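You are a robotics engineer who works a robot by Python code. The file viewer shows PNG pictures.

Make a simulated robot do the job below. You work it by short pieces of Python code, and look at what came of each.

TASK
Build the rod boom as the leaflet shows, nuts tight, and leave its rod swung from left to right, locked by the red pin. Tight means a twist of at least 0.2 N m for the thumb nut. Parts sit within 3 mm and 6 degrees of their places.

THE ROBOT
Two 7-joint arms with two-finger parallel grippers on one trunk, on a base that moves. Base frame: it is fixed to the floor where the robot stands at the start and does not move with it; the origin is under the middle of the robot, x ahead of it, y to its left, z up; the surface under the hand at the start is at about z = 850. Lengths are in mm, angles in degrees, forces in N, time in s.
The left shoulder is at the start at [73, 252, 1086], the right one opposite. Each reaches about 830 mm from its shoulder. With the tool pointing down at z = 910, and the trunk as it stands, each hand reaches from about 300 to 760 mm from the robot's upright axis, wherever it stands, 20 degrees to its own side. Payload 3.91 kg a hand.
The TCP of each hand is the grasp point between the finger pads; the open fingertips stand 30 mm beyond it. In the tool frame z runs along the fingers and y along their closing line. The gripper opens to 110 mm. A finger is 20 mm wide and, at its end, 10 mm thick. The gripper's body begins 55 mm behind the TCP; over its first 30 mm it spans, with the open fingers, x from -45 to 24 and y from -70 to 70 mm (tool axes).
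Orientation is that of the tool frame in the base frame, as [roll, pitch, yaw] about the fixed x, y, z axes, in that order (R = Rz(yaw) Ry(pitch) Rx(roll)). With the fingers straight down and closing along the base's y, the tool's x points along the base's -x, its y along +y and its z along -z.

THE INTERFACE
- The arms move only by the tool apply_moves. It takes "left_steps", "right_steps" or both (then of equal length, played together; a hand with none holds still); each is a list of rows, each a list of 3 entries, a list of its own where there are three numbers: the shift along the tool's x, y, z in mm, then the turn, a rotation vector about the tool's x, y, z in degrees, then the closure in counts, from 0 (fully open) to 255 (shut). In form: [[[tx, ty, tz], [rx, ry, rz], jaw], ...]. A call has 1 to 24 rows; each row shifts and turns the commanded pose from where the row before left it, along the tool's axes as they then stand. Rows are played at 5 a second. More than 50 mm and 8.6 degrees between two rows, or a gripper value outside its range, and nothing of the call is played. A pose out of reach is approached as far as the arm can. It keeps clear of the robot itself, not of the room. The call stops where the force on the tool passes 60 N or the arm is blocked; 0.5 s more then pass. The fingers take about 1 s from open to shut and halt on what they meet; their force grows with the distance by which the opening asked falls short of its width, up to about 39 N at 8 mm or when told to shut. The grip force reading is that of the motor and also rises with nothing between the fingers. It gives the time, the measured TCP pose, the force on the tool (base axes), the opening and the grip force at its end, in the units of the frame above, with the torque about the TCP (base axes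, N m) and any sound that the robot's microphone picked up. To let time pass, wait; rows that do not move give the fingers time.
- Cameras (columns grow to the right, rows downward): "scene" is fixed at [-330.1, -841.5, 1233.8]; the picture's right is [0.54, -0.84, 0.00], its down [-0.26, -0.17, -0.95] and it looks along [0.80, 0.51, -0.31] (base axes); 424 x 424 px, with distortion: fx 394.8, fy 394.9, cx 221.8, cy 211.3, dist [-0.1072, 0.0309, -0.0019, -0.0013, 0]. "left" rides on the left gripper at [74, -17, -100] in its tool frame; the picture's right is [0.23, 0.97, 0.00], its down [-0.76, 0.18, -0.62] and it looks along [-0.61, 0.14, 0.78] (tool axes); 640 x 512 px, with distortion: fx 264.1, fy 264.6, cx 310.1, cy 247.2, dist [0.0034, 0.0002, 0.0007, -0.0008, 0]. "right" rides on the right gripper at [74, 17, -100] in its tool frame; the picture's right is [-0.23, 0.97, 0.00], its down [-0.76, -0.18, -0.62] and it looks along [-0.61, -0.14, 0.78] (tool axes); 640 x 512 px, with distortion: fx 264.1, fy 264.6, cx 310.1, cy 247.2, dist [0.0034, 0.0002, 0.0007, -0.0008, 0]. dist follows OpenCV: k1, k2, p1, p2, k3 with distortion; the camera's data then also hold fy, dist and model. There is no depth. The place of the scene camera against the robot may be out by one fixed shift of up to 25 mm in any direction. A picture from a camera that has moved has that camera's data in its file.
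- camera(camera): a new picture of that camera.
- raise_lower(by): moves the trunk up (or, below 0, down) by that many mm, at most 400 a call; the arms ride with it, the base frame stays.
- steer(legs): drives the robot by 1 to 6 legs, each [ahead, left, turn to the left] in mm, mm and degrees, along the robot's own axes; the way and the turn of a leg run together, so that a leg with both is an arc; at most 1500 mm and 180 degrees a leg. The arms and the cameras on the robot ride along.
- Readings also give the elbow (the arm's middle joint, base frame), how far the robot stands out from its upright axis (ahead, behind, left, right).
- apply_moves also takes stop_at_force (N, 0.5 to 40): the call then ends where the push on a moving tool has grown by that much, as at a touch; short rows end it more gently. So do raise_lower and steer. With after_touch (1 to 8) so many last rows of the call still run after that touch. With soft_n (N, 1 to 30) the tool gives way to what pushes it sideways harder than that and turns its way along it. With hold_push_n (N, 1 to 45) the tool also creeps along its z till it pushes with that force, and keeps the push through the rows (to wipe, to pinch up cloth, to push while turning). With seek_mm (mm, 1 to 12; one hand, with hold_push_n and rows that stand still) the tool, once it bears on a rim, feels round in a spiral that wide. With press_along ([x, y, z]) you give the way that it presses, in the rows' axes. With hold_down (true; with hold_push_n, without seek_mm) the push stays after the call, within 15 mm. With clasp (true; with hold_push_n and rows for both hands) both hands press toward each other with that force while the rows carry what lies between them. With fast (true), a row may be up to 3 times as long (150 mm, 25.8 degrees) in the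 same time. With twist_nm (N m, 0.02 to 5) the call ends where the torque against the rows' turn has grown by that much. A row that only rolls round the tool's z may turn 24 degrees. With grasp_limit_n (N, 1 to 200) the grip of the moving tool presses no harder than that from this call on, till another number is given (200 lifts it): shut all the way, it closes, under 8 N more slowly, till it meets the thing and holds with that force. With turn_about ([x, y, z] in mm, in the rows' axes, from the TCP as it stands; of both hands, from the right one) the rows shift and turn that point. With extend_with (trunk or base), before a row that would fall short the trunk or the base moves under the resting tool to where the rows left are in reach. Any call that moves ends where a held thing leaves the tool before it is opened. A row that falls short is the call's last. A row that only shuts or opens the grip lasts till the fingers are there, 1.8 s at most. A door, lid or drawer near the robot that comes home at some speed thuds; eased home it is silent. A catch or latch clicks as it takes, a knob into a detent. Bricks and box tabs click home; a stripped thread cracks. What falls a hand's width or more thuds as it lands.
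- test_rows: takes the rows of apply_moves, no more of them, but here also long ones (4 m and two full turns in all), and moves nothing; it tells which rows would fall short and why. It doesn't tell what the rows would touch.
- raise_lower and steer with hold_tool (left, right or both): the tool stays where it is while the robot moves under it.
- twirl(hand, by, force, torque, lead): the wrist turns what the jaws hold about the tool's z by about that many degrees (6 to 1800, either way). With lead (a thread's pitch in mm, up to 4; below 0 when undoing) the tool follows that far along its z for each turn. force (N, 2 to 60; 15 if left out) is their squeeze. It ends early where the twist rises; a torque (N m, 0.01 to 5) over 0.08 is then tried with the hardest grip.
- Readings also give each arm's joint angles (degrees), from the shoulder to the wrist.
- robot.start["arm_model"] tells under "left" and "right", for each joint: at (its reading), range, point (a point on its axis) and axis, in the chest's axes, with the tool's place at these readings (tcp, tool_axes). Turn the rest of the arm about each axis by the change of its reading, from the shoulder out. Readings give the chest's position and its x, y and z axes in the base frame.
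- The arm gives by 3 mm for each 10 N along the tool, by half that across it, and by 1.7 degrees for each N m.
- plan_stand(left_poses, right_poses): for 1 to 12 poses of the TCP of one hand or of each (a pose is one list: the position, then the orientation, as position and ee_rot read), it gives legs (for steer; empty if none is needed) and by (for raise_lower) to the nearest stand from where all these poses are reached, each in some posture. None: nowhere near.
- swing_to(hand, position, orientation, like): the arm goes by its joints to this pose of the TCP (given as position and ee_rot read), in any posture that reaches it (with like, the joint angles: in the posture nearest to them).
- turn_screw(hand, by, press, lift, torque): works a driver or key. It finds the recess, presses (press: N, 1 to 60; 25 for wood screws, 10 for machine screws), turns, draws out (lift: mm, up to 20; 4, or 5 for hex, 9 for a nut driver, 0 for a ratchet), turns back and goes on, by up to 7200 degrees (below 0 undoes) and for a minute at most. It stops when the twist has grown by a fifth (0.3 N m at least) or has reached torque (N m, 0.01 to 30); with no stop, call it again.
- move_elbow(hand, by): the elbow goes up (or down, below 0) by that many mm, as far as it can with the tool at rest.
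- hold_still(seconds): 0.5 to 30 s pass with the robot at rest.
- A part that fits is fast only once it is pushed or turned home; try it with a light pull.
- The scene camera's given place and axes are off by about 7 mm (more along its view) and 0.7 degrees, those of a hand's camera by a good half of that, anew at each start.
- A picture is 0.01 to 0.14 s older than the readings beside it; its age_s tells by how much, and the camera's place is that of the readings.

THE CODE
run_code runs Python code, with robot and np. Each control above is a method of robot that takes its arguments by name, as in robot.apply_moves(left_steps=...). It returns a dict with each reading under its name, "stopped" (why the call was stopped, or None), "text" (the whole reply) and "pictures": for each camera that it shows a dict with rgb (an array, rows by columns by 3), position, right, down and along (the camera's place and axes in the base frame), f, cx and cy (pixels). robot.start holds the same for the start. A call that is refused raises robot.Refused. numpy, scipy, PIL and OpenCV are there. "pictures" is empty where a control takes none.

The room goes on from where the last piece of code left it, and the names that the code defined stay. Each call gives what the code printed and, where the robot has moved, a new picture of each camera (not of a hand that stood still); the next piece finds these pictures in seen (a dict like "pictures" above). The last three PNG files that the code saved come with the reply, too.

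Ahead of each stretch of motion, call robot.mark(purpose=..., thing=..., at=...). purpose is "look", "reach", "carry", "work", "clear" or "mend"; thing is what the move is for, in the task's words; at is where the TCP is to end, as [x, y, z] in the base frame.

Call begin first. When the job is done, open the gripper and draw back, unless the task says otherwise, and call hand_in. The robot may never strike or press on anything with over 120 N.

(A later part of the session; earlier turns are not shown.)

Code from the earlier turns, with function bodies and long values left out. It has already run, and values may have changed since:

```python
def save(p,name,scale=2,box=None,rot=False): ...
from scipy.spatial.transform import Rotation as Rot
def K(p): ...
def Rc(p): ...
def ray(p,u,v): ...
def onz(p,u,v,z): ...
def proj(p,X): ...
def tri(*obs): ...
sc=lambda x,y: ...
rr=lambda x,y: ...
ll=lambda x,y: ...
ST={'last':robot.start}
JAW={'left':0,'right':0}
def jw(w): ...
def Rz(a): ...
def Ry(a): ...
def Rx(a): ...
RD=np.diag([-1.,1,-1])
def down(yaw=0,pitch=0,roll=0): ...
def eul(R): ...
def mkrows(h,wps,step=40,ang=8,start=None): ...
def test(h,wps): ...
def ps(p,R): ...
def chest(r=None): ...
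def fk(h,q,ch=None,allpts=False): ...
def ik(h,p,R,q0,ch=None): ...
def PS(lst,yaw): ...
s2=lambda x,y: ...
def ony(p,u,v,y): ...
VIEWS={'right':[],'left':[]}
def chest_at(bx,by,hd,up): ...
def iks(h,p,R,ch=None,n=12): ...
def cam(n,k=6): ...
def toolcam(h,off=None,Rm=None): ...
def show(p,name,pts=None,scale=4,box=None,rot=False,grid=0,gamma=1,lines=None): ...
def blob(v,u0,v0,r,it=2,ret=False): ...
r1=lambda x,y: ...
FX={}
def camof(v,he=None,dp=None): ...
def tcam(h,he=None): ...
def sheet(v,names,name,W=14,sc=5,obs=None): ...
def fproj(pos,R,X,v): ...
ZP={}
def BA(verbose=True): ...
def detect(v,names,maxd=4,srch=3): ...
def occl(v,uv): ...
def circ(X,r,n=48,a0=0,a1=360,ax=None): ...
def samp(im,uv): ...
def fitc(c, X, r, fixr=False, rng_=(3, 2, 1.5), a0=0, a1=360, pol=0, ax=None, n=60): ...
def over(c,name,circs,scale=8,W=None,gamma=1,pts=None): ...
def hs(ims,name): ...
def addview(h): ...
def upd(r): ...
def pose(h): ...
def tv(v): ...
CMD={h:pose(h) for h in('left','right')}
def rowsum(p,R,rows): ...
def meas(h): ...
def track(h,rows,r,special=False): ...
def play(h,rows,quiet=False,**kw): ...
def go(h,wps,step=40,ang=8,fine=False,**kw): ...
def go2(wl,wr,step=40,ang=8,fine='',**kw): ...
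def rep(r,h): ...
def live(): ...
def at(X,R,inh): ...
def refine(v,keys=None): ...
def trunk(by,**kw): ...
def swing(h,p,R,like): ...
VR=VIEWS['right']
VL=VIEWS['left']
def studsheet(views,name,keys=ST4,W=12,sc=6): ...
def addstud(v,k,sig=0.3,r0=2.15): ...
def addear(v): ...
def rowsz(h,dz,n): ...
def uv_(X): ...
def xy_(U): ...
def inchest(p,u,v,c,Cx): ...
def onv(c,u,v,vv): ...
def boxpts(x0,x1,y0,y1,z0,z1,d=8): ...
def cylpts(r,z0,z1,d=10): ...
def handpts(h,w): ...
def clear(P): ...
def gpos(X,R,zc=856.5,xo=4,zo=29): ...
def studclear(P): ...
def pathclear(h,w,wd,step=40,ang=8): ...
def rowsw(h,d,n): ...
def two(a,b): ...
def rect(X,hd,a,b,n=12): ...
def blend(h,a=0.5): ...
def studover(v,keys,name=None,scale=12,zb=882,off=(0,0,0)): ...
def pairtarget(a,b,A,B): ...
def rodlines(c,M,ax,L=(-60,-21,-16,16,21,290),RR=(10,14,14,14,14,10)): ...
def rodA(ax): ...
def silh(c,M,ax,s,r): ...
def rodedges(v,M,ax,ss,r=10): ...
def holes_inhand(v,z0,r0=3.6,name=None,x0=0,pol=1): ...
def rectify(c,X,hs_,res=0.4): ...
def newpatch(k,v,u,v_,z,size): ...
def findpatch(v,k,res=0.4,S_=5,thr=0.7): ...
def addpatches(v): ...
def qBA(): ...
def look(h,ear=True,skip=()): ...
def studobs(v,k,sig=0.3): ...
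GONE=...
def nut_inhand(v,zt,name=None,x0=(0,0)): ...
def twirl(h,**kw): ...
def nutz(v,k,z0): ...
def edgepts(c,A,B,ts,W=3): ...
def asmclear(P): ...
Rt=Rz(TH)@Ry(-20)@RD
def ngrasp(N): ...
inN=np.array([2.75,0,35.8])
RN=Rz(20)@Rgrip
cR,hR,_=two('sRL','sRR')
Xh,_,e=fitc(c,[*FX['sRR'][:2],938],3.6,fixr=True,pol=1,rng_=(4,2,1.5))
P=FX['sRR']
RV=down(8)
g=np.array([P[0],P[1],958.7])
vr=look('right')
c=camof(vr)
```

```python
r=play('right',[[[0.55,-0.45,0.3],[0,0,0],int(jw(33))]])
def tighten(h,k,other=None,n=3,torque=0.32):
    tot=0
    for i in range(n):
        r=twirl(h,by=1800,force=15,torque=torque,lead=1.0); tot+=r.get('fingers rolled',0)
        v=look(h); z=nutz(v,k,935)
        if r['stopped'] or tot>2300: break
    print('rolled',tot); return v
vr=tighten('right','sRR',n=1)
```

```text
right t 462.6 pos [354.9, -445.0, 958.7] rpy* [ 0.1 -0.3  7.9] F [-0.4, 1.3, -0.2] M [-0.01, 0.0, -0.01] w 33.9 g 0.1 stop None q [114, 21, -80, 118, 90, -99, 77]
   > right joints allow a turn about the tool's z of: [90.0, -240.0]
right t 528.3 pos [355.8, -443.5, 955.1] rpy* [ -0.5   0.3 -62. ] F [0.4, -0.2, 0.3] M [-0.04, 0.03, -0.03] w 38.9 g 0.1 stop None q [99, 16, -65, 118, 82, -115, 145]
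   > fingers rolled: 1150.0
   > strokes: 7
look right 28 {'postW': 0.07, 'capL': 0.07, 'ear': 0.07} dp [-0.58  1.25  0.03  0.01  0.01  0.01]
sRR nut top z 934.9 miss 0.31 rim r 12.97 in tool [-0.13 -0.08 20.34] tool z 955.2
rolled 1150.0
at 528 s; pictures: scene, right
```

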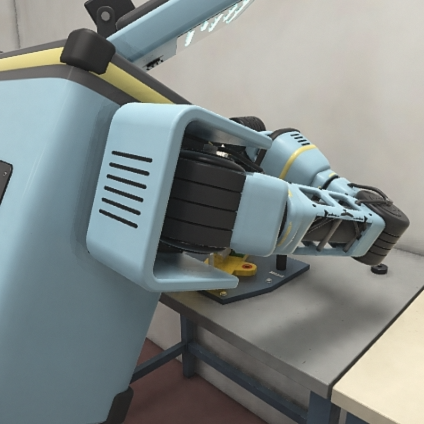

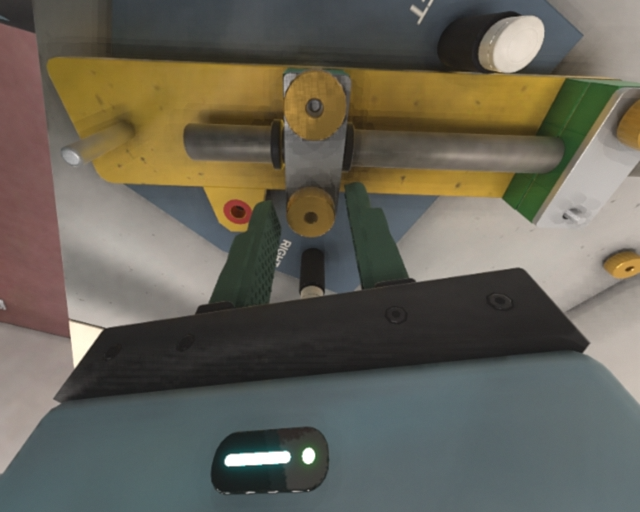

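```python
r=upd(robot.move_elbow(hand='right',by=90)); rep(r,'right')
vr=tighten('right','sRR',n=1)
```

```text
right t 529.4 pos [355.7, -443.3, 955.2] rpy* [ -0.5   0.2 -62.1] F [-0.1, 0.2, 0.2] M [0.04, 0.0, 0.04] w 38.9 g 0.0 stop None q [115, 21, -81, 118, 91, -98, 146]
right t 570.6 pos [355.2, -443.2, 955.0] rpy* [ 0.1  0.1 69.6] F [0.1, -0.3, 0.0] M [0.0, -0.01, 0.0] w 39.0 g 0.1 stop it turns too hard, or the strokes slip, at about 0.31 N m q [106, 19, -72, 118, 86, -107, 15]
   > fingers rolled: 209.0
   > strokes: 5
   > stopped: it turns too hard, or the strokes slip, at about 0.31 N m
look right 29 {'tL': 0.2, 'tR': 0.13, 'pcR': 0.05, 'nut3': 0.14, 'capR': 0.03, 'ear': 0.13} dp [ 0.08 -0.76  0.36 -0.03 -0.01 -0.03]
sRR nut top z 933.9 miss 0.10 rim r 12.83 in tool [-0.26 -0.15 20.55] tool z 954.5
rolled 209.0
at 571 s; pictures: scene, right
```

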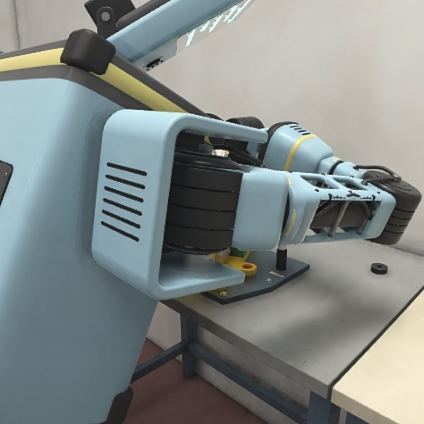

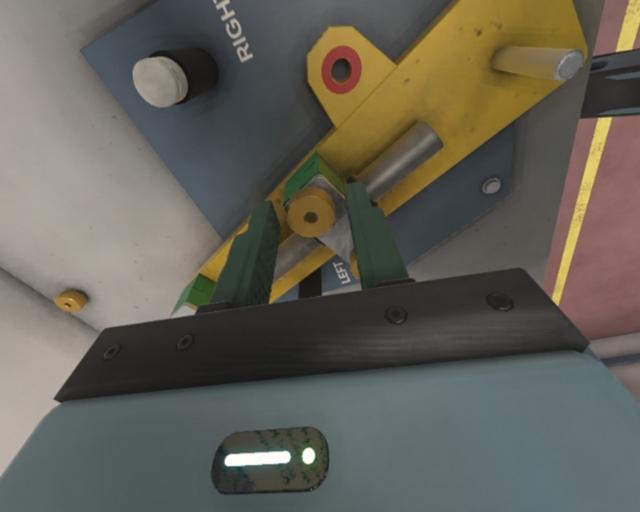

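```python
g=ngrasp(FX['nut3']); hv=g-Rt[:,2]*40; pr=CMD['right'][0]
w=[(pr+[0,0,30],None,jw(44),15),(pr+[90,-40,50],Rz(35)@Ry(-6)@RD),(hv+[-35,-8,50],Rt,jw(46)),(hv,None,None,20)]; pathclear('right',w,46)
p,R=CMD['right']; m=[]
for row in mkrows('right',w+[(g,None)],20,4,start=CMD['right']):
    p,R=rowsum(p,R,[row]); m.append(asmclear(p+handpts('right',46)@R.T))
print(np.round(m)); test('right',w+[(g,None)])
if min(m[5:])>12:
    robot.mark(purpose='reach',thing='thumb nut',at=list(g))
    r=go('right',w)
    vr=look('right',ear=False); c=camof(vr); N=FX['nut3']; print(N,uv_(N),c['TR'].T@(N-c['Tp']))
    over(c,'a.png',[(N,13),(N,3.6),([N[0],N[1],852.5],13)],scale=10)
```

```text
min wall/leaflet/table/studs/tip z [ 38.83  71.56  64.03  39.   893.96]
[30. 45. 47. 49. 51. 53. 55. 58. 62. 68. 76. 78. 69. 61. 56. 51. 49. 46. 46. 52. 61. 72. 71. 71. 63. 56. 45. 35. 23. 17.]
every row is in reach
right t 574.6 pos [652.2, -454.9, 921.9] rpy* [ -0.1 -19.7 -11.5] F [0.1, -0.1, -0.5] M [0.02, -0.02, 0.0] w 45.7 g 0.1 stop None q [115, -1, -85, 51, 68, -80, 53]
   > right joints allow a turn about the tool's z of: [120.0, -220.0]
look right 30 {'nut3': 0.02} dp [ 0.14  0.2   0.06  0.   -0.    0.  ]
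[ 671.91 -461.34  863.29] [ 753.15 -311.56  863.29] [-0.9  -1.23 62.44]
at 575 s; pictures: scene, right, a.png
```

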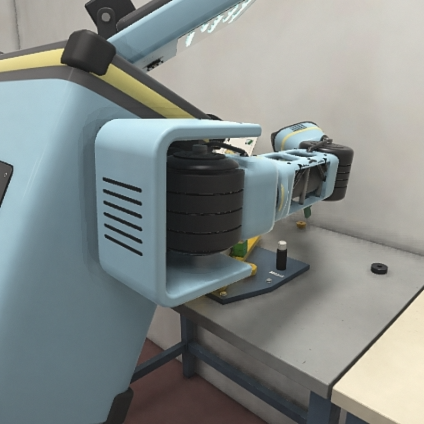

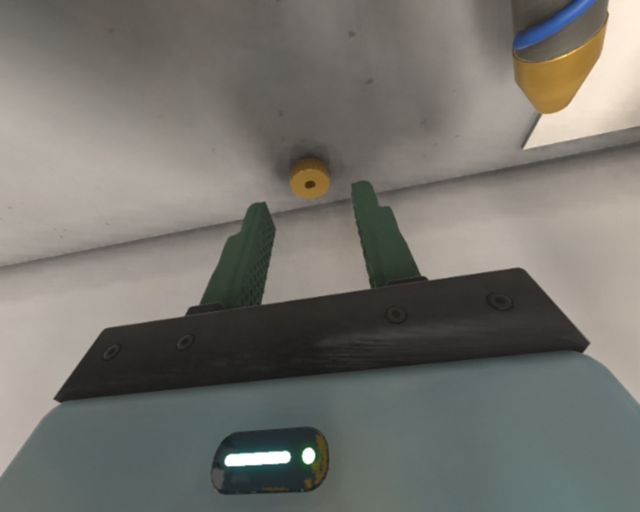

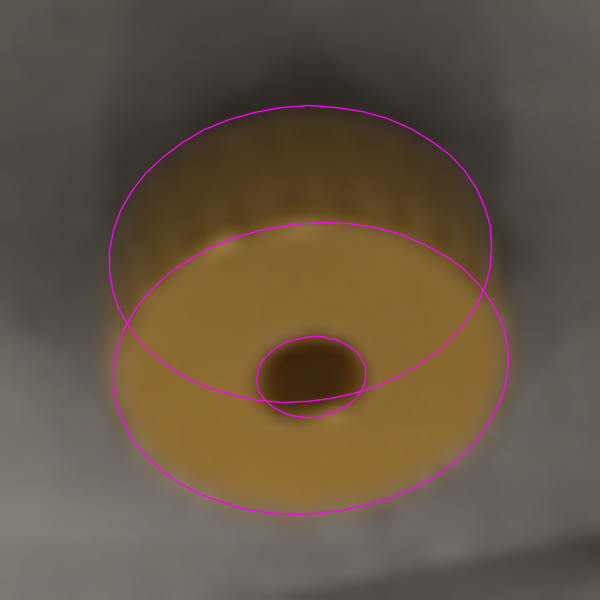

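```python
newpatch('sp1',vr,369,81,850,6); newpatch('sp2',vr,352,34,850,6); ZP['sp1']=ZP['sp2']=(850,0.2)
for v in VR[21:24]+VL[13:15]:
    for k in('sp1','sp2'):
        o=findpatch(v,k,thr=0.75)
        if o: v['obs'][k]=(*o[:2],0.4)
qBA(); print([[i for i,v in enumerate(VR) if k in v.get('obs',{})] for k in('sp1','sp2')])
g=ngrasp(FX['nut3'])+[0,0,0.0]; blend('right',0.6)
r=go('right',[(g-Rt[:,2]*12,Rt,jw(40),12),(g,None,jw(38),4)],stop_at_force=5)
vr=look('right',ear=False); c=camof(vr); print(c['TR'].T@(FX['nut3']-c['Tp']),'low corner',(c['Tp']+c['TR']@[10,0,30])[2])
if not r['stopped']:
    r=play('right',[[[0,0,0],[0,0,0],int(jw(14))]])
    GONE.add('nut3'); vr=look('right',ear=False); c=camof(vr)
    Xh,_,e=fitc(c,FX['nut3'],3.6,fixr=True,pol=1,rng_=(4,2,1.5)); X,r_,e2=fitc(c,Xh,13,rng_=(2,1.5)); print(FX['nut3'],Xh,X,r_)
    Rgrip=c['TR'].copy(); inN=Rgrip.T@((Xh+X)/2-[0,0,13.2]-c['Tp']); print(inN)
    over(c,'a.png',[(X,r_),(Xh,3.6)],scale=8,gamma=0.8)
```

```text
[[21, 30], [30]]
right t 577.0 pos [663.3, -458.9, 883.6] rpy* [  0.  -20.3 -12. ] F [0.8, -0.4, 0.4] M [0.01, 0.01, 0.02] w 37.7 g 0.1 stop None q [111, -4, -86, 46, 66, -75, 51]
   > right joints allow a turn about the tool's z of: [120.0, -220.0]
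look right 31 {'sp1': 0.03, 'sp2': 0.06, 'nut3': 0.22} dp [ 0.46  0.14 -1.29  0.    0.   -0.01]
[-2.29  0.36 23.06] low corner 852.6123355292433
right t 577.5 pos [663.3, -458.7, 883.5] rpy* [  0.1 -20.3 -12.2] F [0.0, 0.9, -0.1] M [0.0, 0.01, 0.03] w 24.4 g 39.0 stop None q [111, -4, -86, 46, 66, -75, 51]
   > right joints allow a turn about the tool's z of: [120.0, -220.0]
look right 32 {'sp1': 0.38, 'sp2': 0.25} dp [ 0.15  0.3  -0.86 -0.01  0.   -0.02]
[ 671.73 -461.33  863.39] [ 672.26 -461.63  863.39] [ 672.31 -461.67  863.39] 12.642135483655935
[ 1.37 -0.19 36.2 ]
at 578 s; pictures: scene, right, a.png
```

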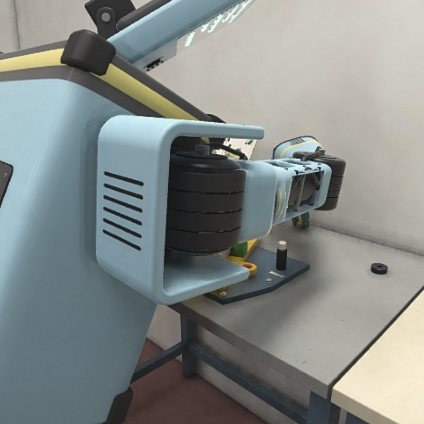

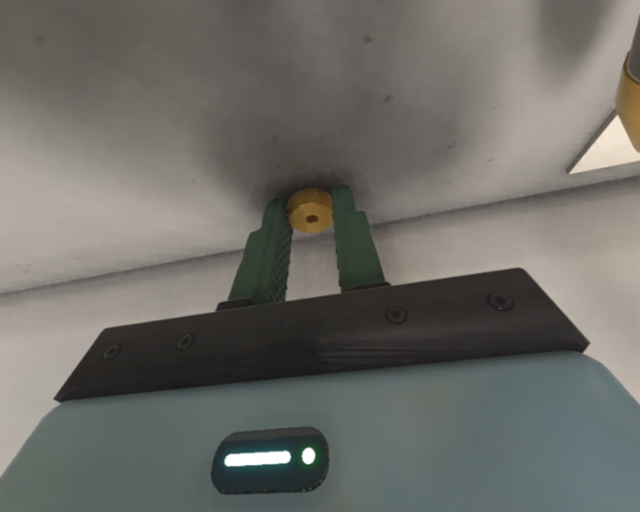

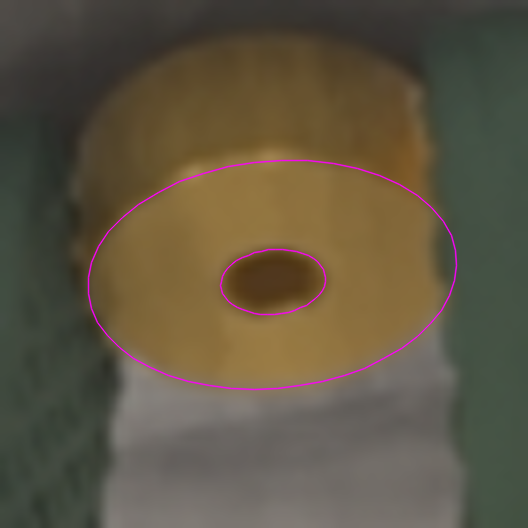

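```python
print(meas('right'))
print(CMD['right'], JAW)
print(Rgrip, inN)
for k,v in FX.items(): print(k,np.round(v,1))
```

```text
(array([ 663.3, -458.7,  883.5]), array([[-0.92,  0.21,  0.34],
       [ 0.2 ,  0.98, -0.07],
       [-0.35,  0.  , -0.94]]))
(array([ 662.72, -459.02,  884.04]), array([[-0.92,  0.21,  0.34],
       [ 0.2 ,  0.98, -0.07],
       [-0.34,  0.  , -0.94]])) {'left': 46, 'right': 222}
[[-0.92  0.21  0.34]
 [ 0.2   0.98 -0.07]
 [-0.35  0.   -0.94]] [ 1.37 -0.19 36.2 ]
scrL [ 357.3 -323.8  864.6]
scrR [ 312.9 -534.   862.9]
scrB [ 248.1 -353.9  861.5]
ear [ 309.1 -485.5  883. ]
lowA1 [474.8 -16.2 865.2]
lowA2 [444.7 -58.4 864.9]
upA1 [ 358.6 -174.8  864.7]
upA2 [ 366.7 -226.2  864.7]
upB1 [ 392.9 -715.9  864.4]
upB2 [ 345.5 -694.5  864.3]
lowB1 [ 238.1 -657.8  864.1]
lowB2 [ 190.  -677.6  864.1]
plA1 [ 462.5 -142.2  852.6]
plA2 [ 420.6 -111.3  852.6]
plB1 [325.3 112.9 852.5]
plB2 [314.7  62.1 852.5]
nut1 [314.1   7.6 863.4]
nut2 [ 424.1 -232.5  863.3]
nut3 [ 671.7 -461.3  863.4]
nut4 [ 642.7 -569.7  863.3]
white1 [ 469.8 -306.3  861.8]
white2 [ 688.7 -372.4  861.7]
blue [ 564.6 -351.6  862.1]
pin [ 277.1 -199.3  902. ]
postW [ 237.1 -444.9  929.7]
postR [ 379.6 -530.3  916.2]
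postL [ 417.  -353.3  916.1]
slvB [ 289.1 -679.1  893.1]
slvA [497.6  29.1 894.1]
discL [420.2 100.1 859.3]
discS [ 502.2 -713.3  860.6]
sRR [ 356.  -443.9  927.2]
sRL [ 344.2 -393.3  927.2]
sFL [ 490.4 -359.7  927.6]
sFR [ 502.  -410.4  927.2]
capL [ 416.9 -353.2  921.1]
capR [ 379.4 -530.3  920.8]
supA [ 501.9 -103.   874. ]
supB [ 530.4 -109.   874. ]
tL [ 391.1 -335.   861.1]
tR [ 349.8 -534.9  861. ]
pcR [ 432.5 -575.8  859.5]
pcL [ 481.5 -332.3  860.4]
nutRL [ 344.3 -393.3  934. ]
nutFL [ 490.5 -359.7  933.8]
sp1 [ 633.4 -410.   849.8]
sp2 [ 610.4 -412.2  850.1]
at 578 s; pictures: none, as the robot has not moved
```

```python
inN=np.array([1.7,0,36.1]); P=FX['sFR'].copy(); RN=Rz(20)@Rgrip
pr=CMD['right'][0]
hov=at(P+[0,0,6],RN,inN); print(hov)
W=[(pr+[-8,2,22],Rgrip,None),(pr+[-50,0,95],Rz(6)@Rgrip,None),(hov+[25,-5,22],RN,None),(hov,RN,None)]
m=pathclear('right',W,24.4)
p,R=CMD['right']; H=handpts('right',24.4)
for row in mkrows('right',W,20,4,start=CMD['right']):
    p,R=rowsum(p,R,[row]); print(np.round(p), round(asmclear(p+H@R.T),1), np.round(p+R@inN))
test('right',W)
```

```text
[ 491.2  -412.01  967.64]
min wall/leaflet/table/studs/tip z [ 29.13  71.16  36.85  34.   866.89]
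[ 659. -458.  895.] 21.7 [ 669. -460.  861.]
[ 655. -457.  906.] 23.4 [ 665. -459.  872.]
[ 646. -457.  921.] 31.8 [ 657. -459.  886.]
[ 638. -458.  935.] 45.4 [ 649. -460.  901.]
[ 630. -458.  950.] 60.0 [ 640. -460.  915.]
[ 621. -459.  964.] 69.8 [ 632. -460.  930.]
[ 613. -459.  979.] 78.6 [ 624. -460.  945.]
[ 597. -452.  981.] 73.4 [ 608. -453.  946.]
[ 581. -445.  983.] 66.8 [ 591. -445.  948.]
[ 564. -438.  984.] 55.3 [ 575. -438.  950.]
[ 548. -431.  986.] 47.6 [ 559. -430.  952.]
[ 532. -424.  988.] 45.1 [ 543. -423.  953.]
[ 516. -417.  990.] 46.5 [ 527. -415.  955.]
[ 504. -415.  979.] 35.5 [ 514. -413.  944.]
[ 491. -412.  968.] 24.6 [ 502. -410.  933.]
every row is in reach
at 578 s; pictures: scene
```

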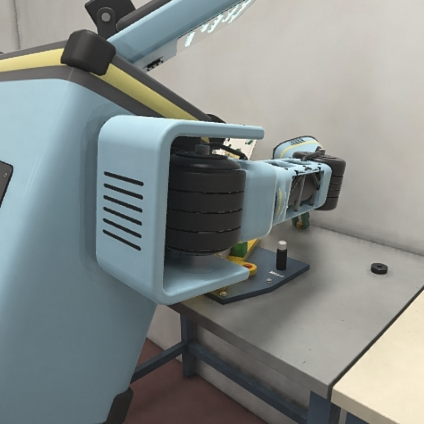

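```python
robot.mark(purpose='carry',thing='brass thumb nut',at=[float(x) for x in hov])
r=go('right',W)
v=look('right')
c=camof(v)
print('nut bottom est',c['Tp']+c['TR']@inN,'stud',FX['sFR'])
show(c,'a.png',proj(c,np.array([FX['sFR'],c['Tp']+c['TR']@(inN),c['Tp']+c['TR']@inN+[0,0,13.3]])),scale=4,box=(200,150,440,390),gamma=0.8)
```

```text
right t 579.7 pos [491.4, -412.3, 969.2] rpy* [ -0.  -20.1   7.9] F [-0.5, -0.4, -0.7] M [0.0, 0.0, 0.03] w 24.4 g 38.6 stop None q [117, 14, -83, 101, 71, -88, 66]
   > right joints allow a turn about the tool's z of: [120.0, -240.0]
look right 33 {} dp None
nut bottom est [ 501.22 -411.24  934.08] stud [ 502.   -410.42  927.19]
at 580 s; pictures: scene, right, a.png
```

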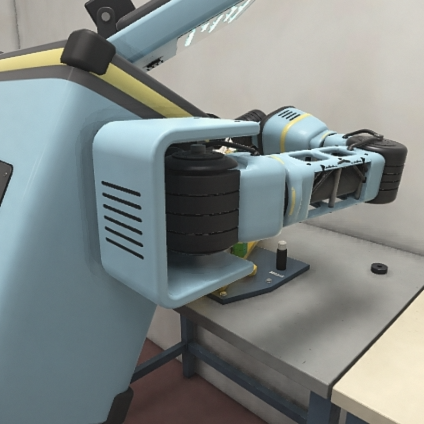

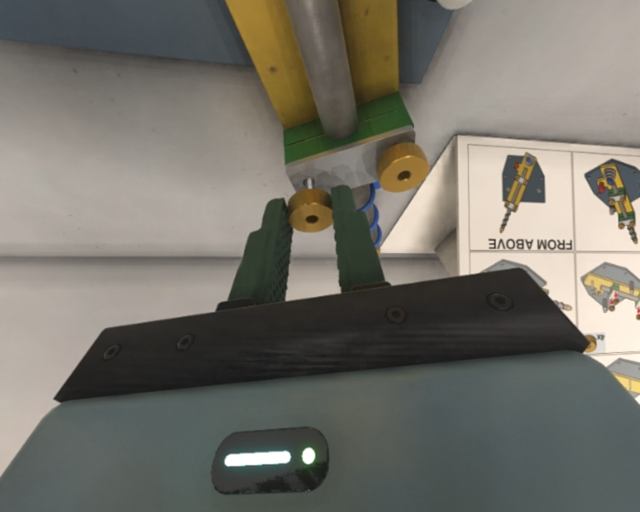

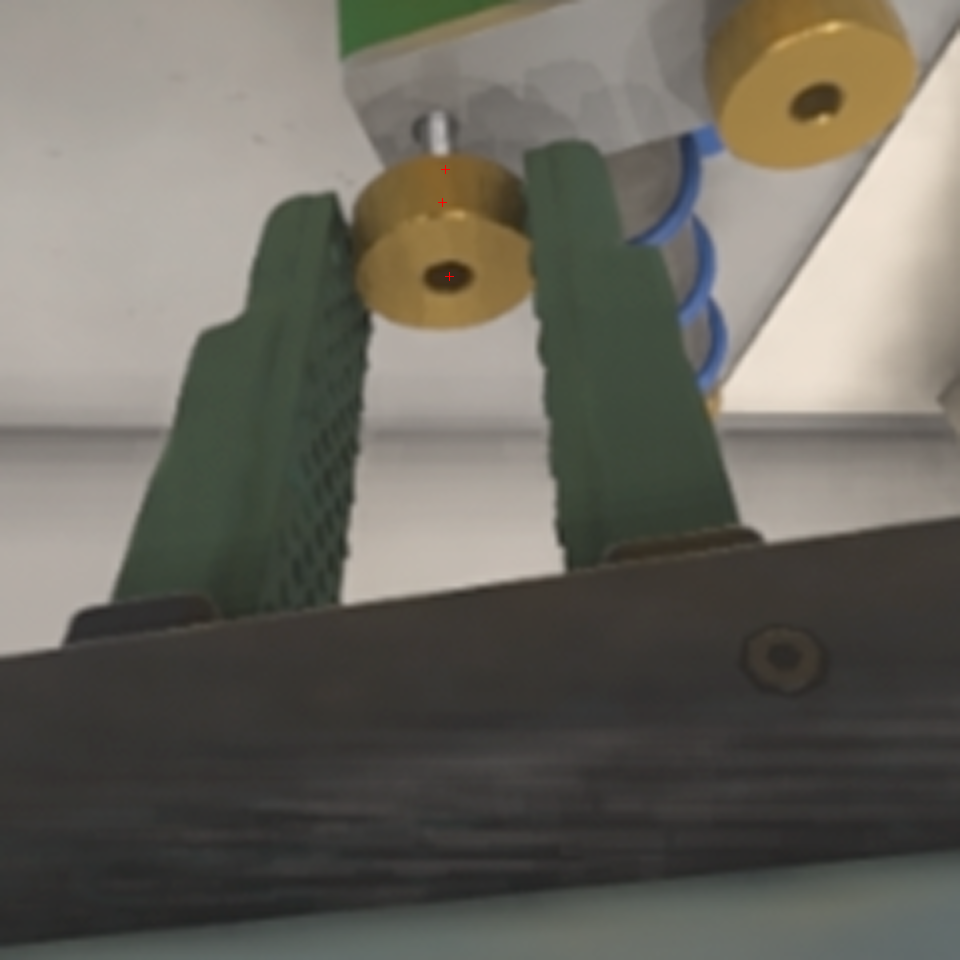

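```python
c=camof(v)
Xh,rh,e=fitc(c,FX['nutFL'],3.6,fixr=True,pol=1,rng_=(4,2,1.5)); Xr,rr,e2=fitc(c,Xh,13,rng_=(3,2,1.5))
print('nutFL',FX['nutFL'],Xh,e,Xr,rr,e2)
S=FX['sFR']
Xs,rs,es=fitc(c,[S[0],S[1],920.7],3.6,pol=1,rng_=(3,2,1.5),a0=100,a1=280); print('plate hole',Xs,rs,es)
i1=over(c,None,[(Xh,3.6),(Xr,rr)],scale=8,gamma=0.8)
ln=[proj(c,np.array([[S[0],S[1],920.7],[S[0],S[1],927.2]]))]
uv=proj(c,S)
i2=show(c,None,None,scale=16,box=(uv[0]-20,uv[1]-22,uv[0]+20,uv[1]+14),gamma=0.8,lines=ln+[proj(c,circ([S[0],S[1],920.7],3.6))])
hs([i1,i2],'a.png')
for k in ['pcR','pcL','tL','tR','capL','sp1','sp2']: print(k,proj(c,FX[k]))
```

```text
nutFL [ 490.47 -359.67  933.8 ] [ 490.11 -360.25  933.8 ] 0.23801258580480686 [ 489.64 -360.45  933.8 ] 12.921774035925308 0.14444487473064804
plate hole [ 500.08 -411.19  920.7 ] 3.60360498014926 0.01693730205399109
pcR [-30.16  34.48]
pcL [421.41  79.68]
tL [ 487.09 -193.67]
tR [-302.02 -424.96]
capL [467.04 -27.87]
sp1 [315.23 220.9 ]
sp2 [311.89 208.71]
at 580 s; pictures: a.png
```

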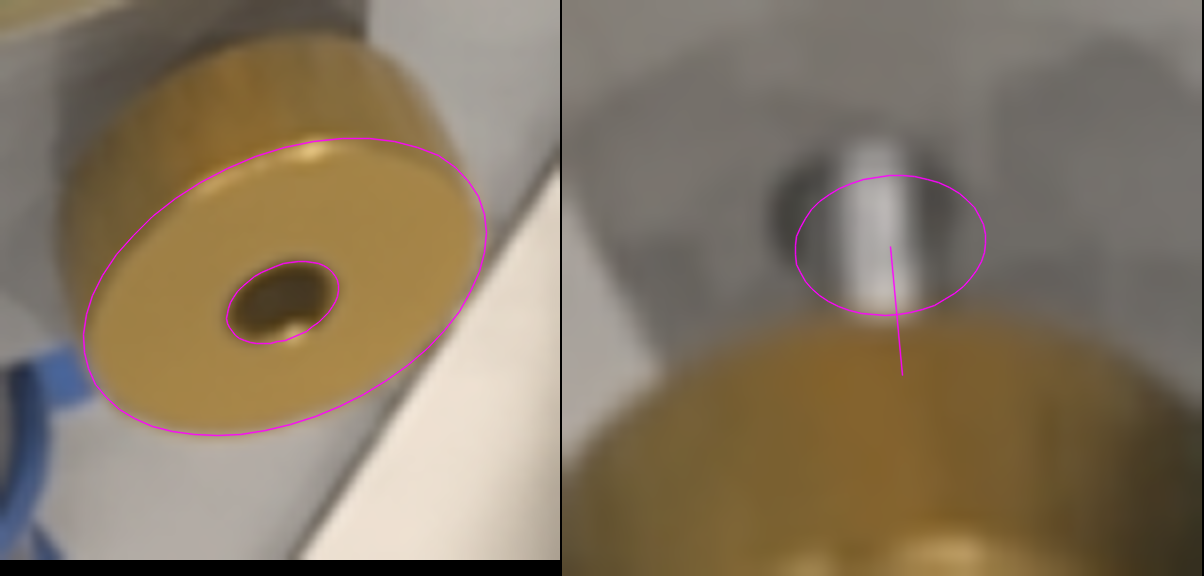

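```python
v['obs']['nutFL']=(*proj(c,(Xh+Xr)/2),0.3); qBA(); c=camof(v)
nb=c['Tp']+c['TR']@inN; print('nut bottom',nb,'stud',FX['sFR'],v['dp'])
d=np.r_[(FX['sFR']-nb)[:2]*0.6+[-0.3,0],0]
print(d)
robot.mark(purpose='carry',thing='brass thumb nut',at=[float(x) for x in c['Tp']+d+[0,0,-9]])
rows=rowsw('right',d+[0,0,-4],2)+rowsw('right',[0,0,-9],6)
r=play('right',rows,stop_at_force=4)
v=look('right'); c=camof(v); print('nut bottom est',c['Tp']+c['TR']@inN)
show(c,'a.png',proj(c,np.array([FX['sFR'],c['Tp']+c['TR']@inN+[0,0,13.3],FX['nutFL']])),scale=5,box=(250,130,450,290),gamma=0.8)
```

```text
nut bottom [ 501.22 -411.24  934.08] stud [ 502.   -410.42  927.19] [ 0.  0.  0.  0. -0. -0.]
[0.17 0.49 0.  ]
right t 581.6 pos [490.4, -409.9, 960.7] rpy* [ -0.  -20.3   7.9] F [1.3, -0.2, 0.5] M [-0.01, -0.02, 0.0] w 24.4 g 39.0 stop stopped in row 7 (right hand): the force on the tool changed by as much as was asked; the commanded pose now lies on the row's line, as far along as the tool got q [116, 14, -84, 101, 70, -88, 66]
   > right joints allow a turn about the tool's z of: [120.0, -240.0]
   > stopped in row 7 (right hand): the force on the tool changed by as much as was asked; the commanded pose now lies on the row's line, as far along as the tool got
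look right 34 {} dp None
nut bottom est [ 501.97 -410.19  928.22]
at 582 s; pictures: scene, right, a.png
```

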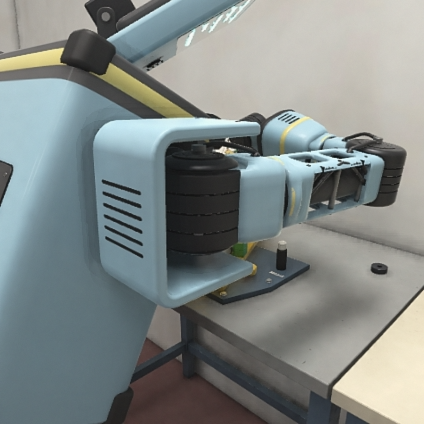

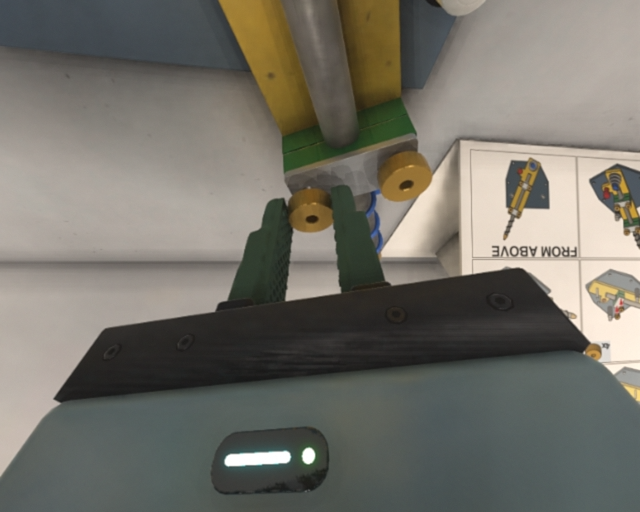

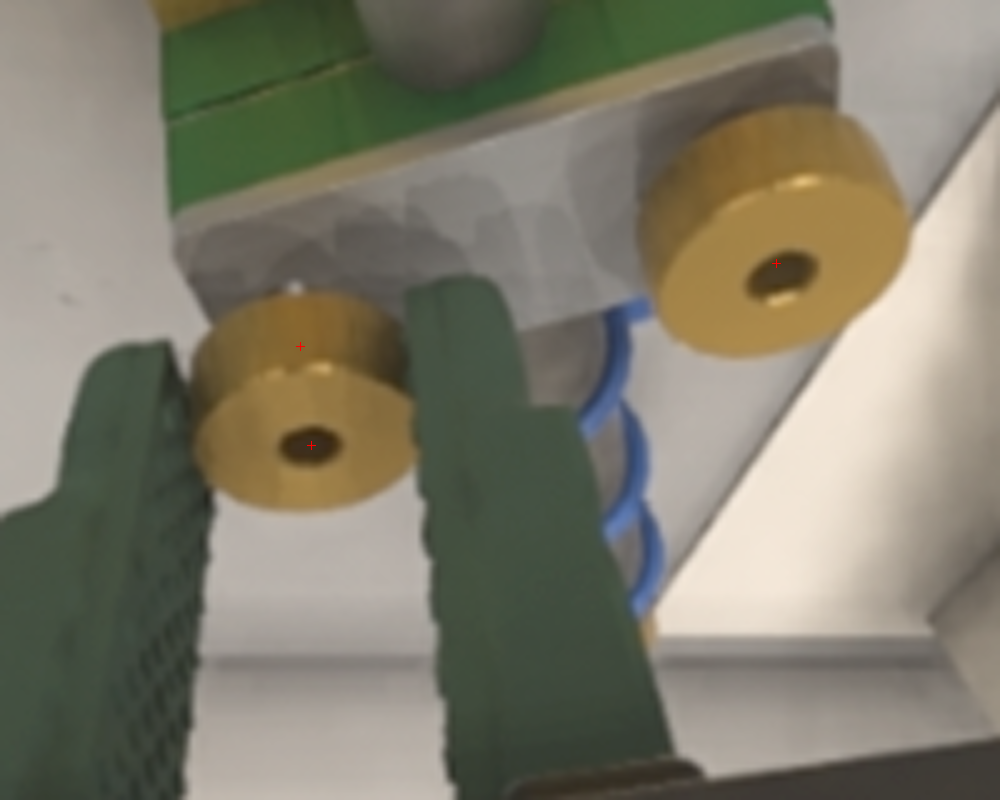

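```python
FX['nutFL']=np.array([*FX['sFL'][:2],933.9]); VIEWS['right'][33]['obs']={}
def relnut(v,ref='nutFL',r_=12.92):
    c=camof(v)
    Xh,rh,e=fitc(c,FX[ref],3.6,fixr=True,pol=1,rng_=(4,2,1.5)); Xr,rr,e2=fitc(c,Xh,13,rng_=(3,2,1.5))
    o=c['position']; Xt=o+(Xr-o)*r_/rr
    print('seen',Xh,Xr,rr,e2,'by size',Xt)
    return Xr,Xt
Xr,Xt=relnut(v)
Xr0,Xt0=relnut(VIEWS['right'][33])
c=camof(v)
top=c['Tp']+c['TR']@inN+[0,0,13.3]
Xh2,_,e=fitc(c,top,3.6,fixr=True,pol=1,rng_=(2,1.5)); Xr2,rr2,e2=fitc(c,Xh2,13,rng_=(2,1.5)); print('held',top,Xh2,Xr2,rr2,e2)
print(robot.hold_still(seconds=0.5)['right_mean force'] if False else ST['last']['right_ft_force'])
print('rel',Xr2-Xr, 'want',FX['sFR']-FX['sFL'])
```

```text
seen [ 491.81 -359.42  933.9 ] [ 491.35 -359.67  933.9 ] 12.963643801336962 0.12302129153246794 by size [ 490.99 -359.83  934.22]
seen [ 490.01 -360.3   933.9 ] [ 489.55 -360.52  933.9 ] 12.885597487119107 0.12260668564045746 by size [ 489.82 -360.4   933.63]
held [ 501.97 -410.19  941.52] [ 502.3  -410.37  941.52] [ 502.26 -410.38  941.52] 12.542698929799245 0.0858904063113768
[1.3, -0.2, 0.5]
rel [ 10.92 -50.71   7.62] want [ 11.57 -50.75  -0.37]
at 582 s; pictures: none, as the robot has not moved
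```

```python
robot.mark(purpose='work',thing='brass thumb nut',at=[float(x) for x in meas('right')[0]+[0,0,-2]])
pa=[float(x) for x in meas('right')[1].T@np.array([0,0,-1.])]
r=play('right',[[[0,0,0],[0,0,0],int(JAW['right'])]]*2,hold_push_n=6,seek_mm=2,press_along=pa)
v=look('right'); c=camof(v); Xr,Xt=relnut(v)
nb=c['Tp']+c['TR']@inN
print('nut bottom est',nb,'rel to left nut',nb+[0,0,13.3]-Xt)
show(c,'a.png',proj(c,np.array([FX['sFR'],c['Tp']+c['TR']@inN+[0,0,13.3],FX['nutFL']])),scale=5,box=(250,130,450,290),gamma=0.8)
```

```text
right t 589.4 pos [491.6, -411.3, 959.1] rpy* [ -0.1 -20.    7.2] F [-1.1, 0.2, -0.3] M [-0.02, 0.02, 0.01] w 24.4 g 39.5 stop stopped in row 2 (right hand): it sank and bears again, or is held from two sides; the commanded pose is now the measured one q [116, 14, -83, 100, 70, -89, 66]
   > right joints allow a turn about the tool's z of: [120.0, -240.0]
   > the right tool went since the first touch: [1.4, -0.4, -2.9]
   > stopped in row 2 (right hand): it sank and bears again, or is held from two sides; the commanded pose is now the measured one
look right 35 {} dp None
seen [ 491.09 -359.96  933.9 ] [ 490.64 -360.3   933.9 ] 12.781922903767326 0.12003104445892177 by size [ 491.73 -359.8   932.9 ]
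nut bottom est [ 503.62 -410.38  923.94] rel to left nut [ 11.89 -50.58   4.33]
at 589 s; pictures: scene, a.png
```

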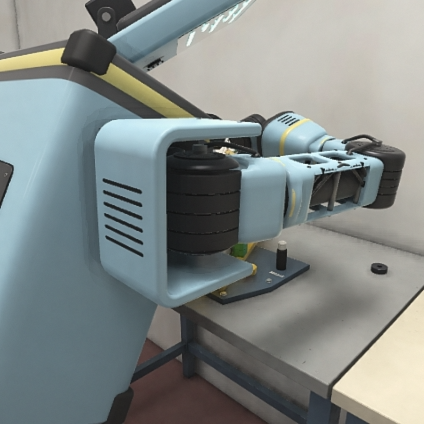

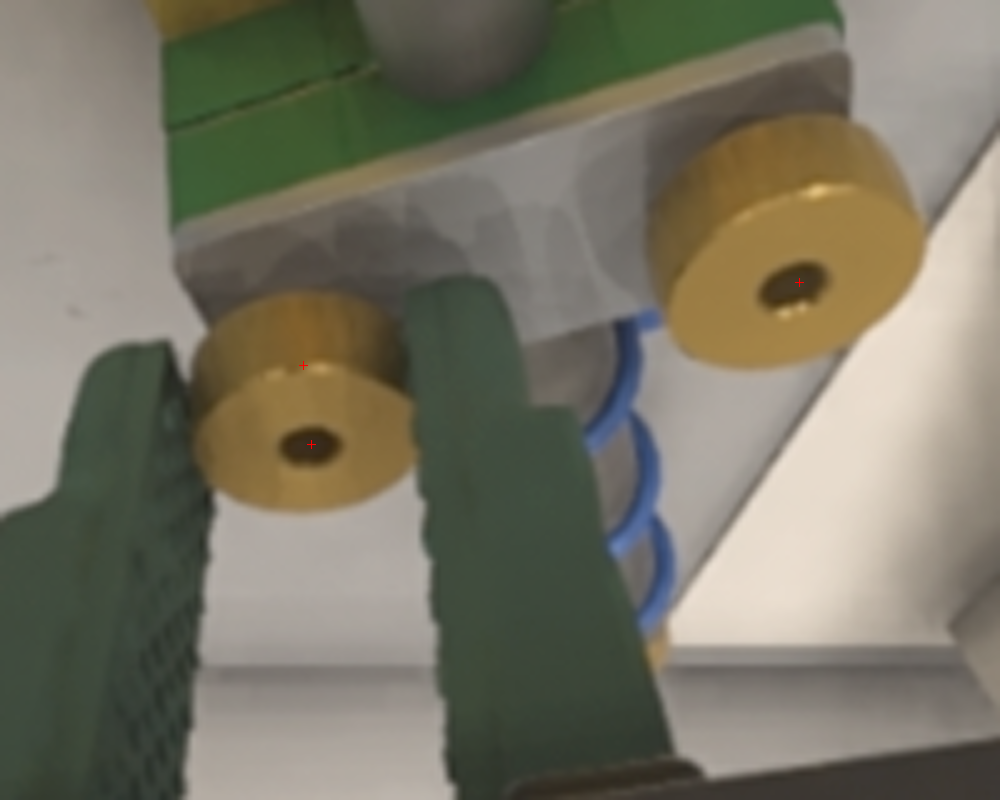

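```python
S=FX['sFR']; RU=down(8)
tgt=np.array([S[0],S[1],958.7])
robot.mark(purpose='reach',thing='brass thumb nut',at=[float(x) for x in tgt])
r=play('right',[[[0,0,0],[0,0,0],int(jw(w))] for w in (22,26,30,35,41)])
p0,R0=CMD['right']
Rm=Rot.from_rotvec(Rot.from_matrix(RU@R0.T).as_rotvec()/2).as_matrix()@R0
r=go('right',[((p0+tgt)/2+[0,0,1.5],Rm,None),(tgt,RU,None)],ang=5)
v=look('right'); c=camof(v)
z=nutz(v,'sFR',938); print(c['Tp'])
Xr,Xt=relnut(v)
over(c,'a.png',[([S[0],S[1],z],13),([S[0],S[1],z],3.6),(FX['nutFL'],13)],scale=5,gamma=0.8)
```

```text
right t 591.4 pos [492.6, -411.6, 956.9] rpy* [ -0.2 -20.1   7.3] F [-0.4, 0.7, 0.2] M [-0.04, 0.01, 0.05] w 41.2 g 0.2 stop None q [116, 14, -83, 100, 70, -88, 66]
   > right joints allow a turn about the tool's z of: [120.0, -240.0]
right t 593.0 pos [504.3, -411.4, 957.9] rpy* [0.3 0.3 8.2] F [0.4, 0.7, 0.4] M [-0.03, -0.02, -0.03] w 41.2 g 0.0 stop None q [116, 6, -80, 79, 86, -98, 53]
   > right joints allow a turn about the tool's z of: [120.0, -220.0]
look right 36 {'pcR': 0.25, 'sp1': 0.24, 'sp2': 0.19} dp [-0.24  0.1   0.78  0.04 -0.06 -0.12]
sFR nut top z 937.7 miss 0.56 rim r 12.83 in tool [ 0.5   0.26 20.78] tool z 958.5
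[ 502.54 -411.27  958.53]
seen [ 490.12 -360.3   933.9 ] [ 489.91 -360.19  933.9 ] 12.62609940320255 0.17485321082596705 by size [ 491.36 -359.16  931.02]
at 593 s; pictures: scene, right, a.png
```

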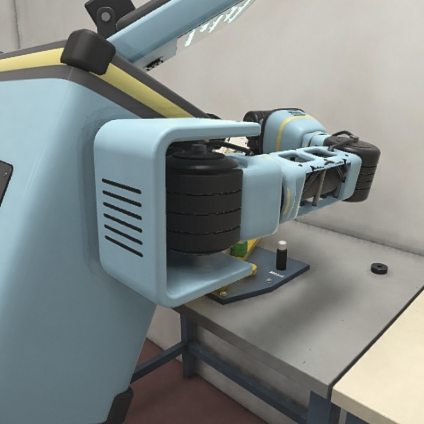

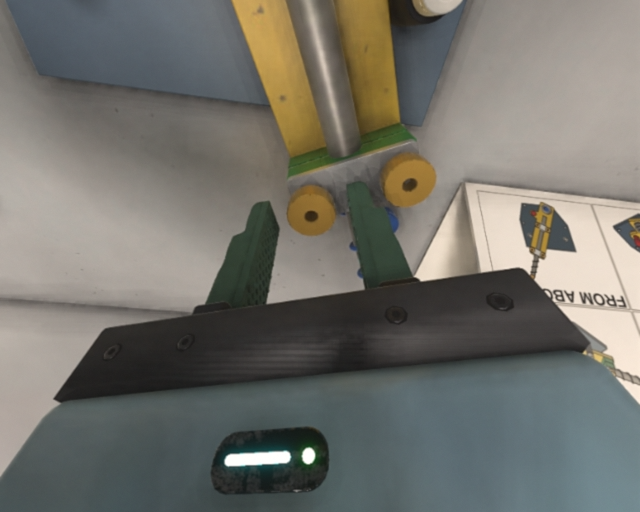

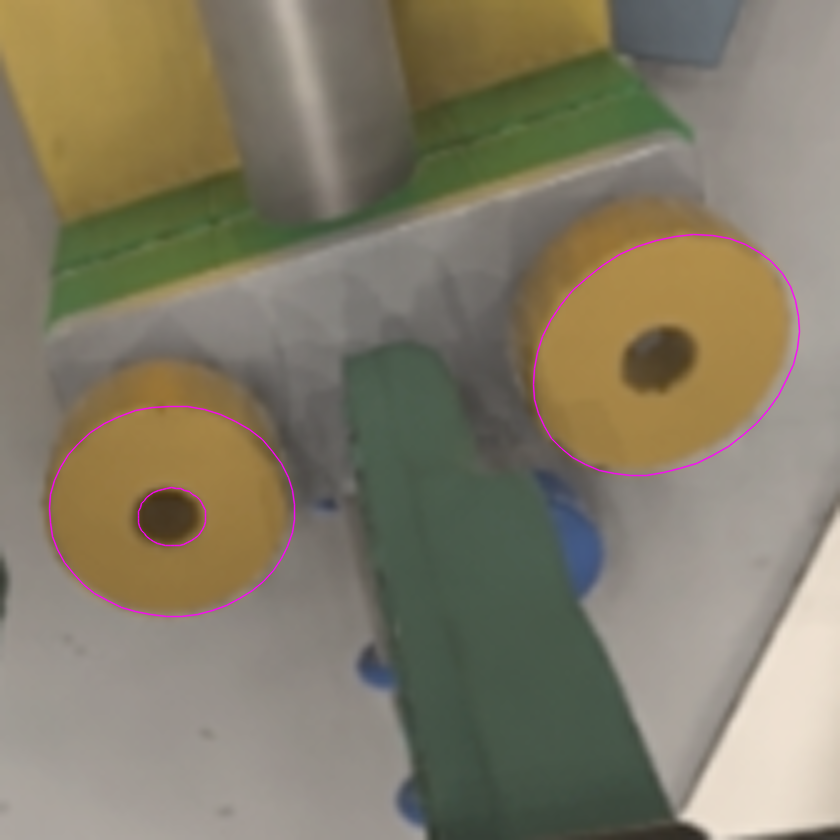

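```python
robot.mark(purpose='work',thing='brass thumb nut',at=[float(S[0]),float(S[1]),955.])
v=tighten('right','sFR',n=1)
```

```text
right t 660.2 pos [500.1, -408.7, 953.5] rpy* [  0.4  -0.6 -92.8] F [-1.5, -0.1, 0.2] M [0.0, 0.02, 0.02] w 38.8 g 0.1 stop None q [100, 0, -60, 80, 64, -115, 150]
   > fingers rolled: 1180.0
   > strokes: 8
look right 37 {'sp1': 0.02, 'sp2': 0.22, 'capL': 0.29} dp [-0.66  0.54  0.55 -0.03 -0.01 -0.09]
sFR nut top z 935.0 miss 0.04 rim r 12.93 in tool [-0.51  0.42 18.67] tool z 953.7
rolled 1180.0
at 660 s; pictures: scene, right
```

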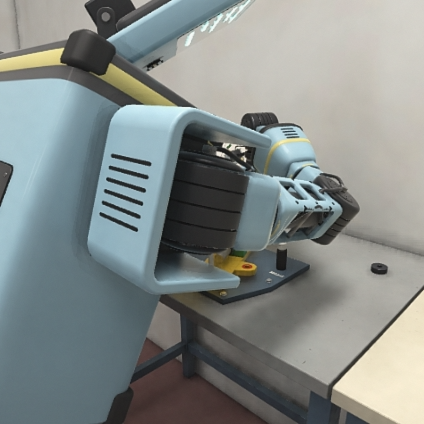

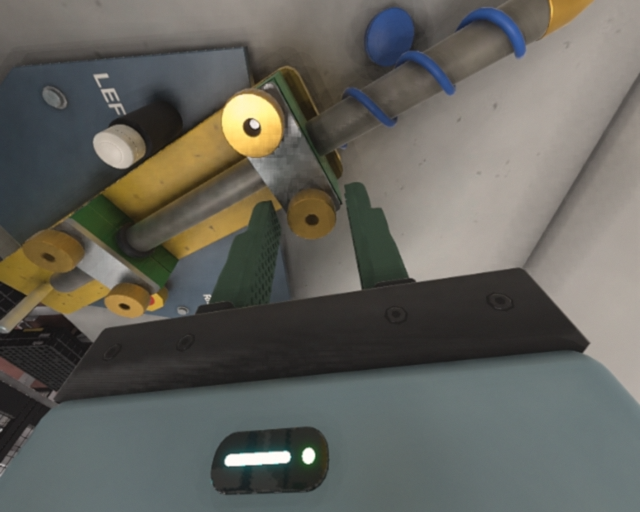

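```python
VB=VIEWS['right'][37]
v=tighten('right','sFR',n=1)
print(ST['last']['text'])
```

```text
right t 702.5 pos [501.8, -409.3, 952.2] rpy* [-0.4  0.2 50.6] F [0.1, -0.1, 0.2] M [0.02, 0.02, 0.02] w 38.9 g 0.0 stop the twist at the wrist rose to the torque asked for q [104, 2, -65, 80, 70, -111, 8]
   > fingers rolled: 183.0
   > strokes: 5
   > stopped: the twist at the wrist rose to the torque asked for
look right 38 {'tL': 0.11, 'capL': 0.18} dp [ 0.27 -0.06  0.26 -0.01  0.01  0.01]
sFR nut top z 934.4 miss 0.00 rim r 12.74 in tool [-0.04 -0.14 17.98] tool z 952.4
rolled 183.0
time_s: 702.5
left_position: [401.6, 70.5, 997.4]
left_ee_rot: [-179.9, 0.1, -159.7]
left_ft_force: [-0.4, -0.4, 0.6]
left_mean force: [-0.06, -0.34, 0.1]
left_moment: [0.02, 0.02, 0.06]
left_grip_width: 90.3
left_grasp_force: 0.0
left_joint angles: [106.8, 100.5, -65.5, 126.1, -80.6, 98.9, -120.9]
left_elbow: [147.8, 236.4, 1137.7]
right_position: [501.8, -409.3, 952.2]
right_ee_rot: [-179.6, -0.2, -129.4]
right_ft_force: [0.1, -0.1, 0.2]
right_mean force: [0.2, -0.07, -0.11]
right_moment: [0.02, 0.02, 0.02]
right_grip_width: 38.9
right_grasp_force: 0.0
right_joint angles: [104.2, 2.5, -65.1, 79.8, 70.0, -110.6, 7.8]
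right_elbow: [325.7, -643.2, 1044.0]
trunk travel left (down, up): [-380.0, 134.0]
robot x, y, heading: [-13.5, -323.6, -12.0]
stands out: [579.0, 298.0, 652.0, 319.0]
chest position: [37.8, -337.9, 1125.4]
chest axes: [[0.8591, -0.1821, -0.4783], [0.2074, 0.9783, 0.0], [0.4679, -0.0992, 0.8782]]
fingers rolled: 183.0
strokes: 5
stopped: the twist at the wrist rose to the torque asked for
at 703 s; pictures: scene, right
```

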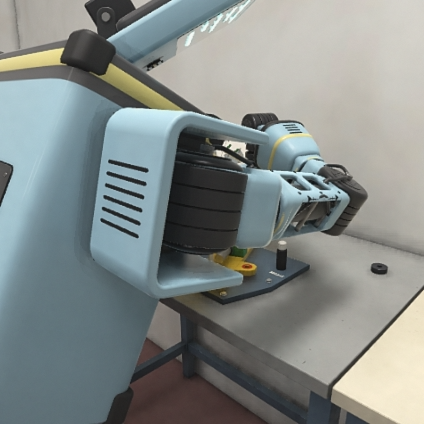

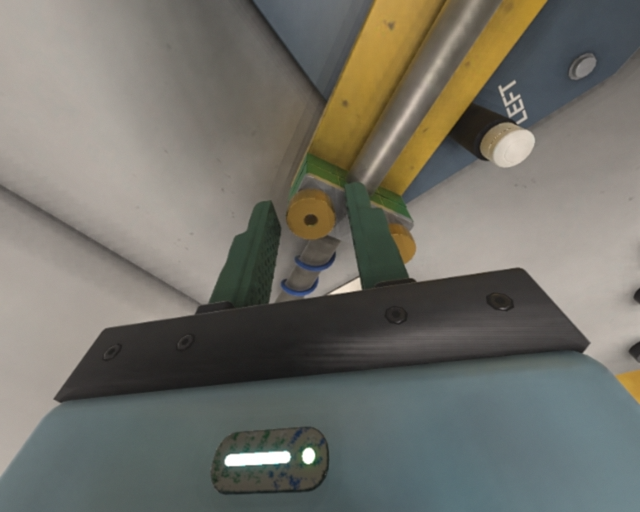

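```python
p0,R0=pose('right'); S=FX['sFL']; RU=down(50)
tgt=np.array([S[0],S[1],953.5])
robot.mark(purpose='reach',thing='brass thumb nut',at=[float(x) for x in tgt])
a=np.array([p0[0],p0[1],970.]); b=np.array([S[0],S[1],970.])
r=go('right',[(a,RU,jw(41)),((a+b)/2+[0,0,4],RU,None),(b,RU,None),(tgt,RU,None,10)],fine=True)
v=look('right'); z=nutz(v,'sFL',934)
```

```text
right t 703.9 pos [489.7, -359.6, 952.2] rpy* [-0.  0. 50.] F [-0.3, -0.4, 0.3] M [0.0, 0.03, -0.02] w 41.0 g 0.0 stop None q [114, -1, -79, 77, 83, -100, 15]
   > right joints allow a turn about the tool's z of: [160.0, -180.0]
look right 39 {'tL': 0.09, 'sp1': 0.06, 'sp2': 0.08, 'capL': 0.1} dp [ 0.35 -1.4  -0.73 -0.02 -0.01 -0.05]
sFL nut top z 934.0 miss 0.24 rim r 12.70 in tool [-0.77 -0.24 18.94] tool z 952.9
at 704 s; pictures: scene, right
```

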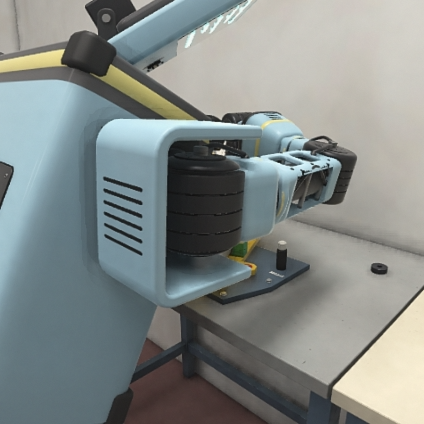

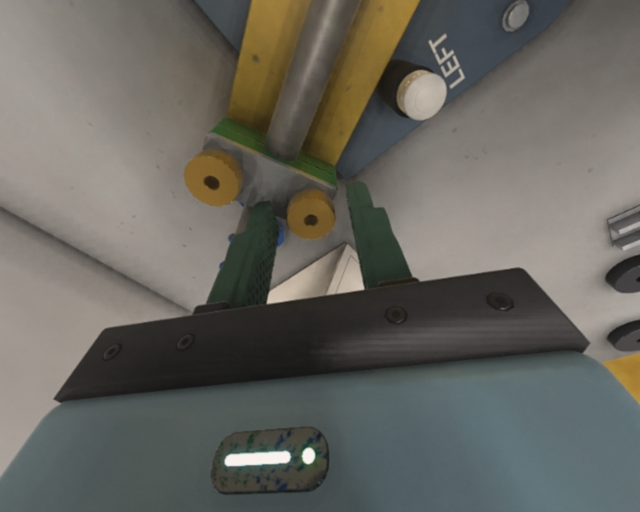

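```python
robot.mark(purpose='work',thing='brass thumb nut',at=[float(x) for x in tgt])
r=twirl('right',by=90,force=15,torque=0.32,lead=1.0)
v=look('right'); z=nutz(v,'sFL',934)
```

```text
right t 712.5 pos [488.6, -357.8, 952.8] rpy* [ -0.   -0.1 -40.2] F [-0.4, -0.1, 0.5] M [0.01, -0.02, 0.0] w 38.9 g 0.0 stop None q [100, -6, -60, 77, 62, -115, 100]
   > fingers rolled: 90.0
   > strokes: 2
look right 40 {'tL': 0.08, 'tR': 0.13, 'pcR': 0.72, 'capL': 0.12} dp [ 1.09  0.81 -0.18  0.04 -0.01  0.04]
sFL nut top z 934.3 miss 0.21 rim r 12.91 in tool [-1.18 -0.08 18.37] tool z 952.7
at 713 s; pictures: scene, right
```

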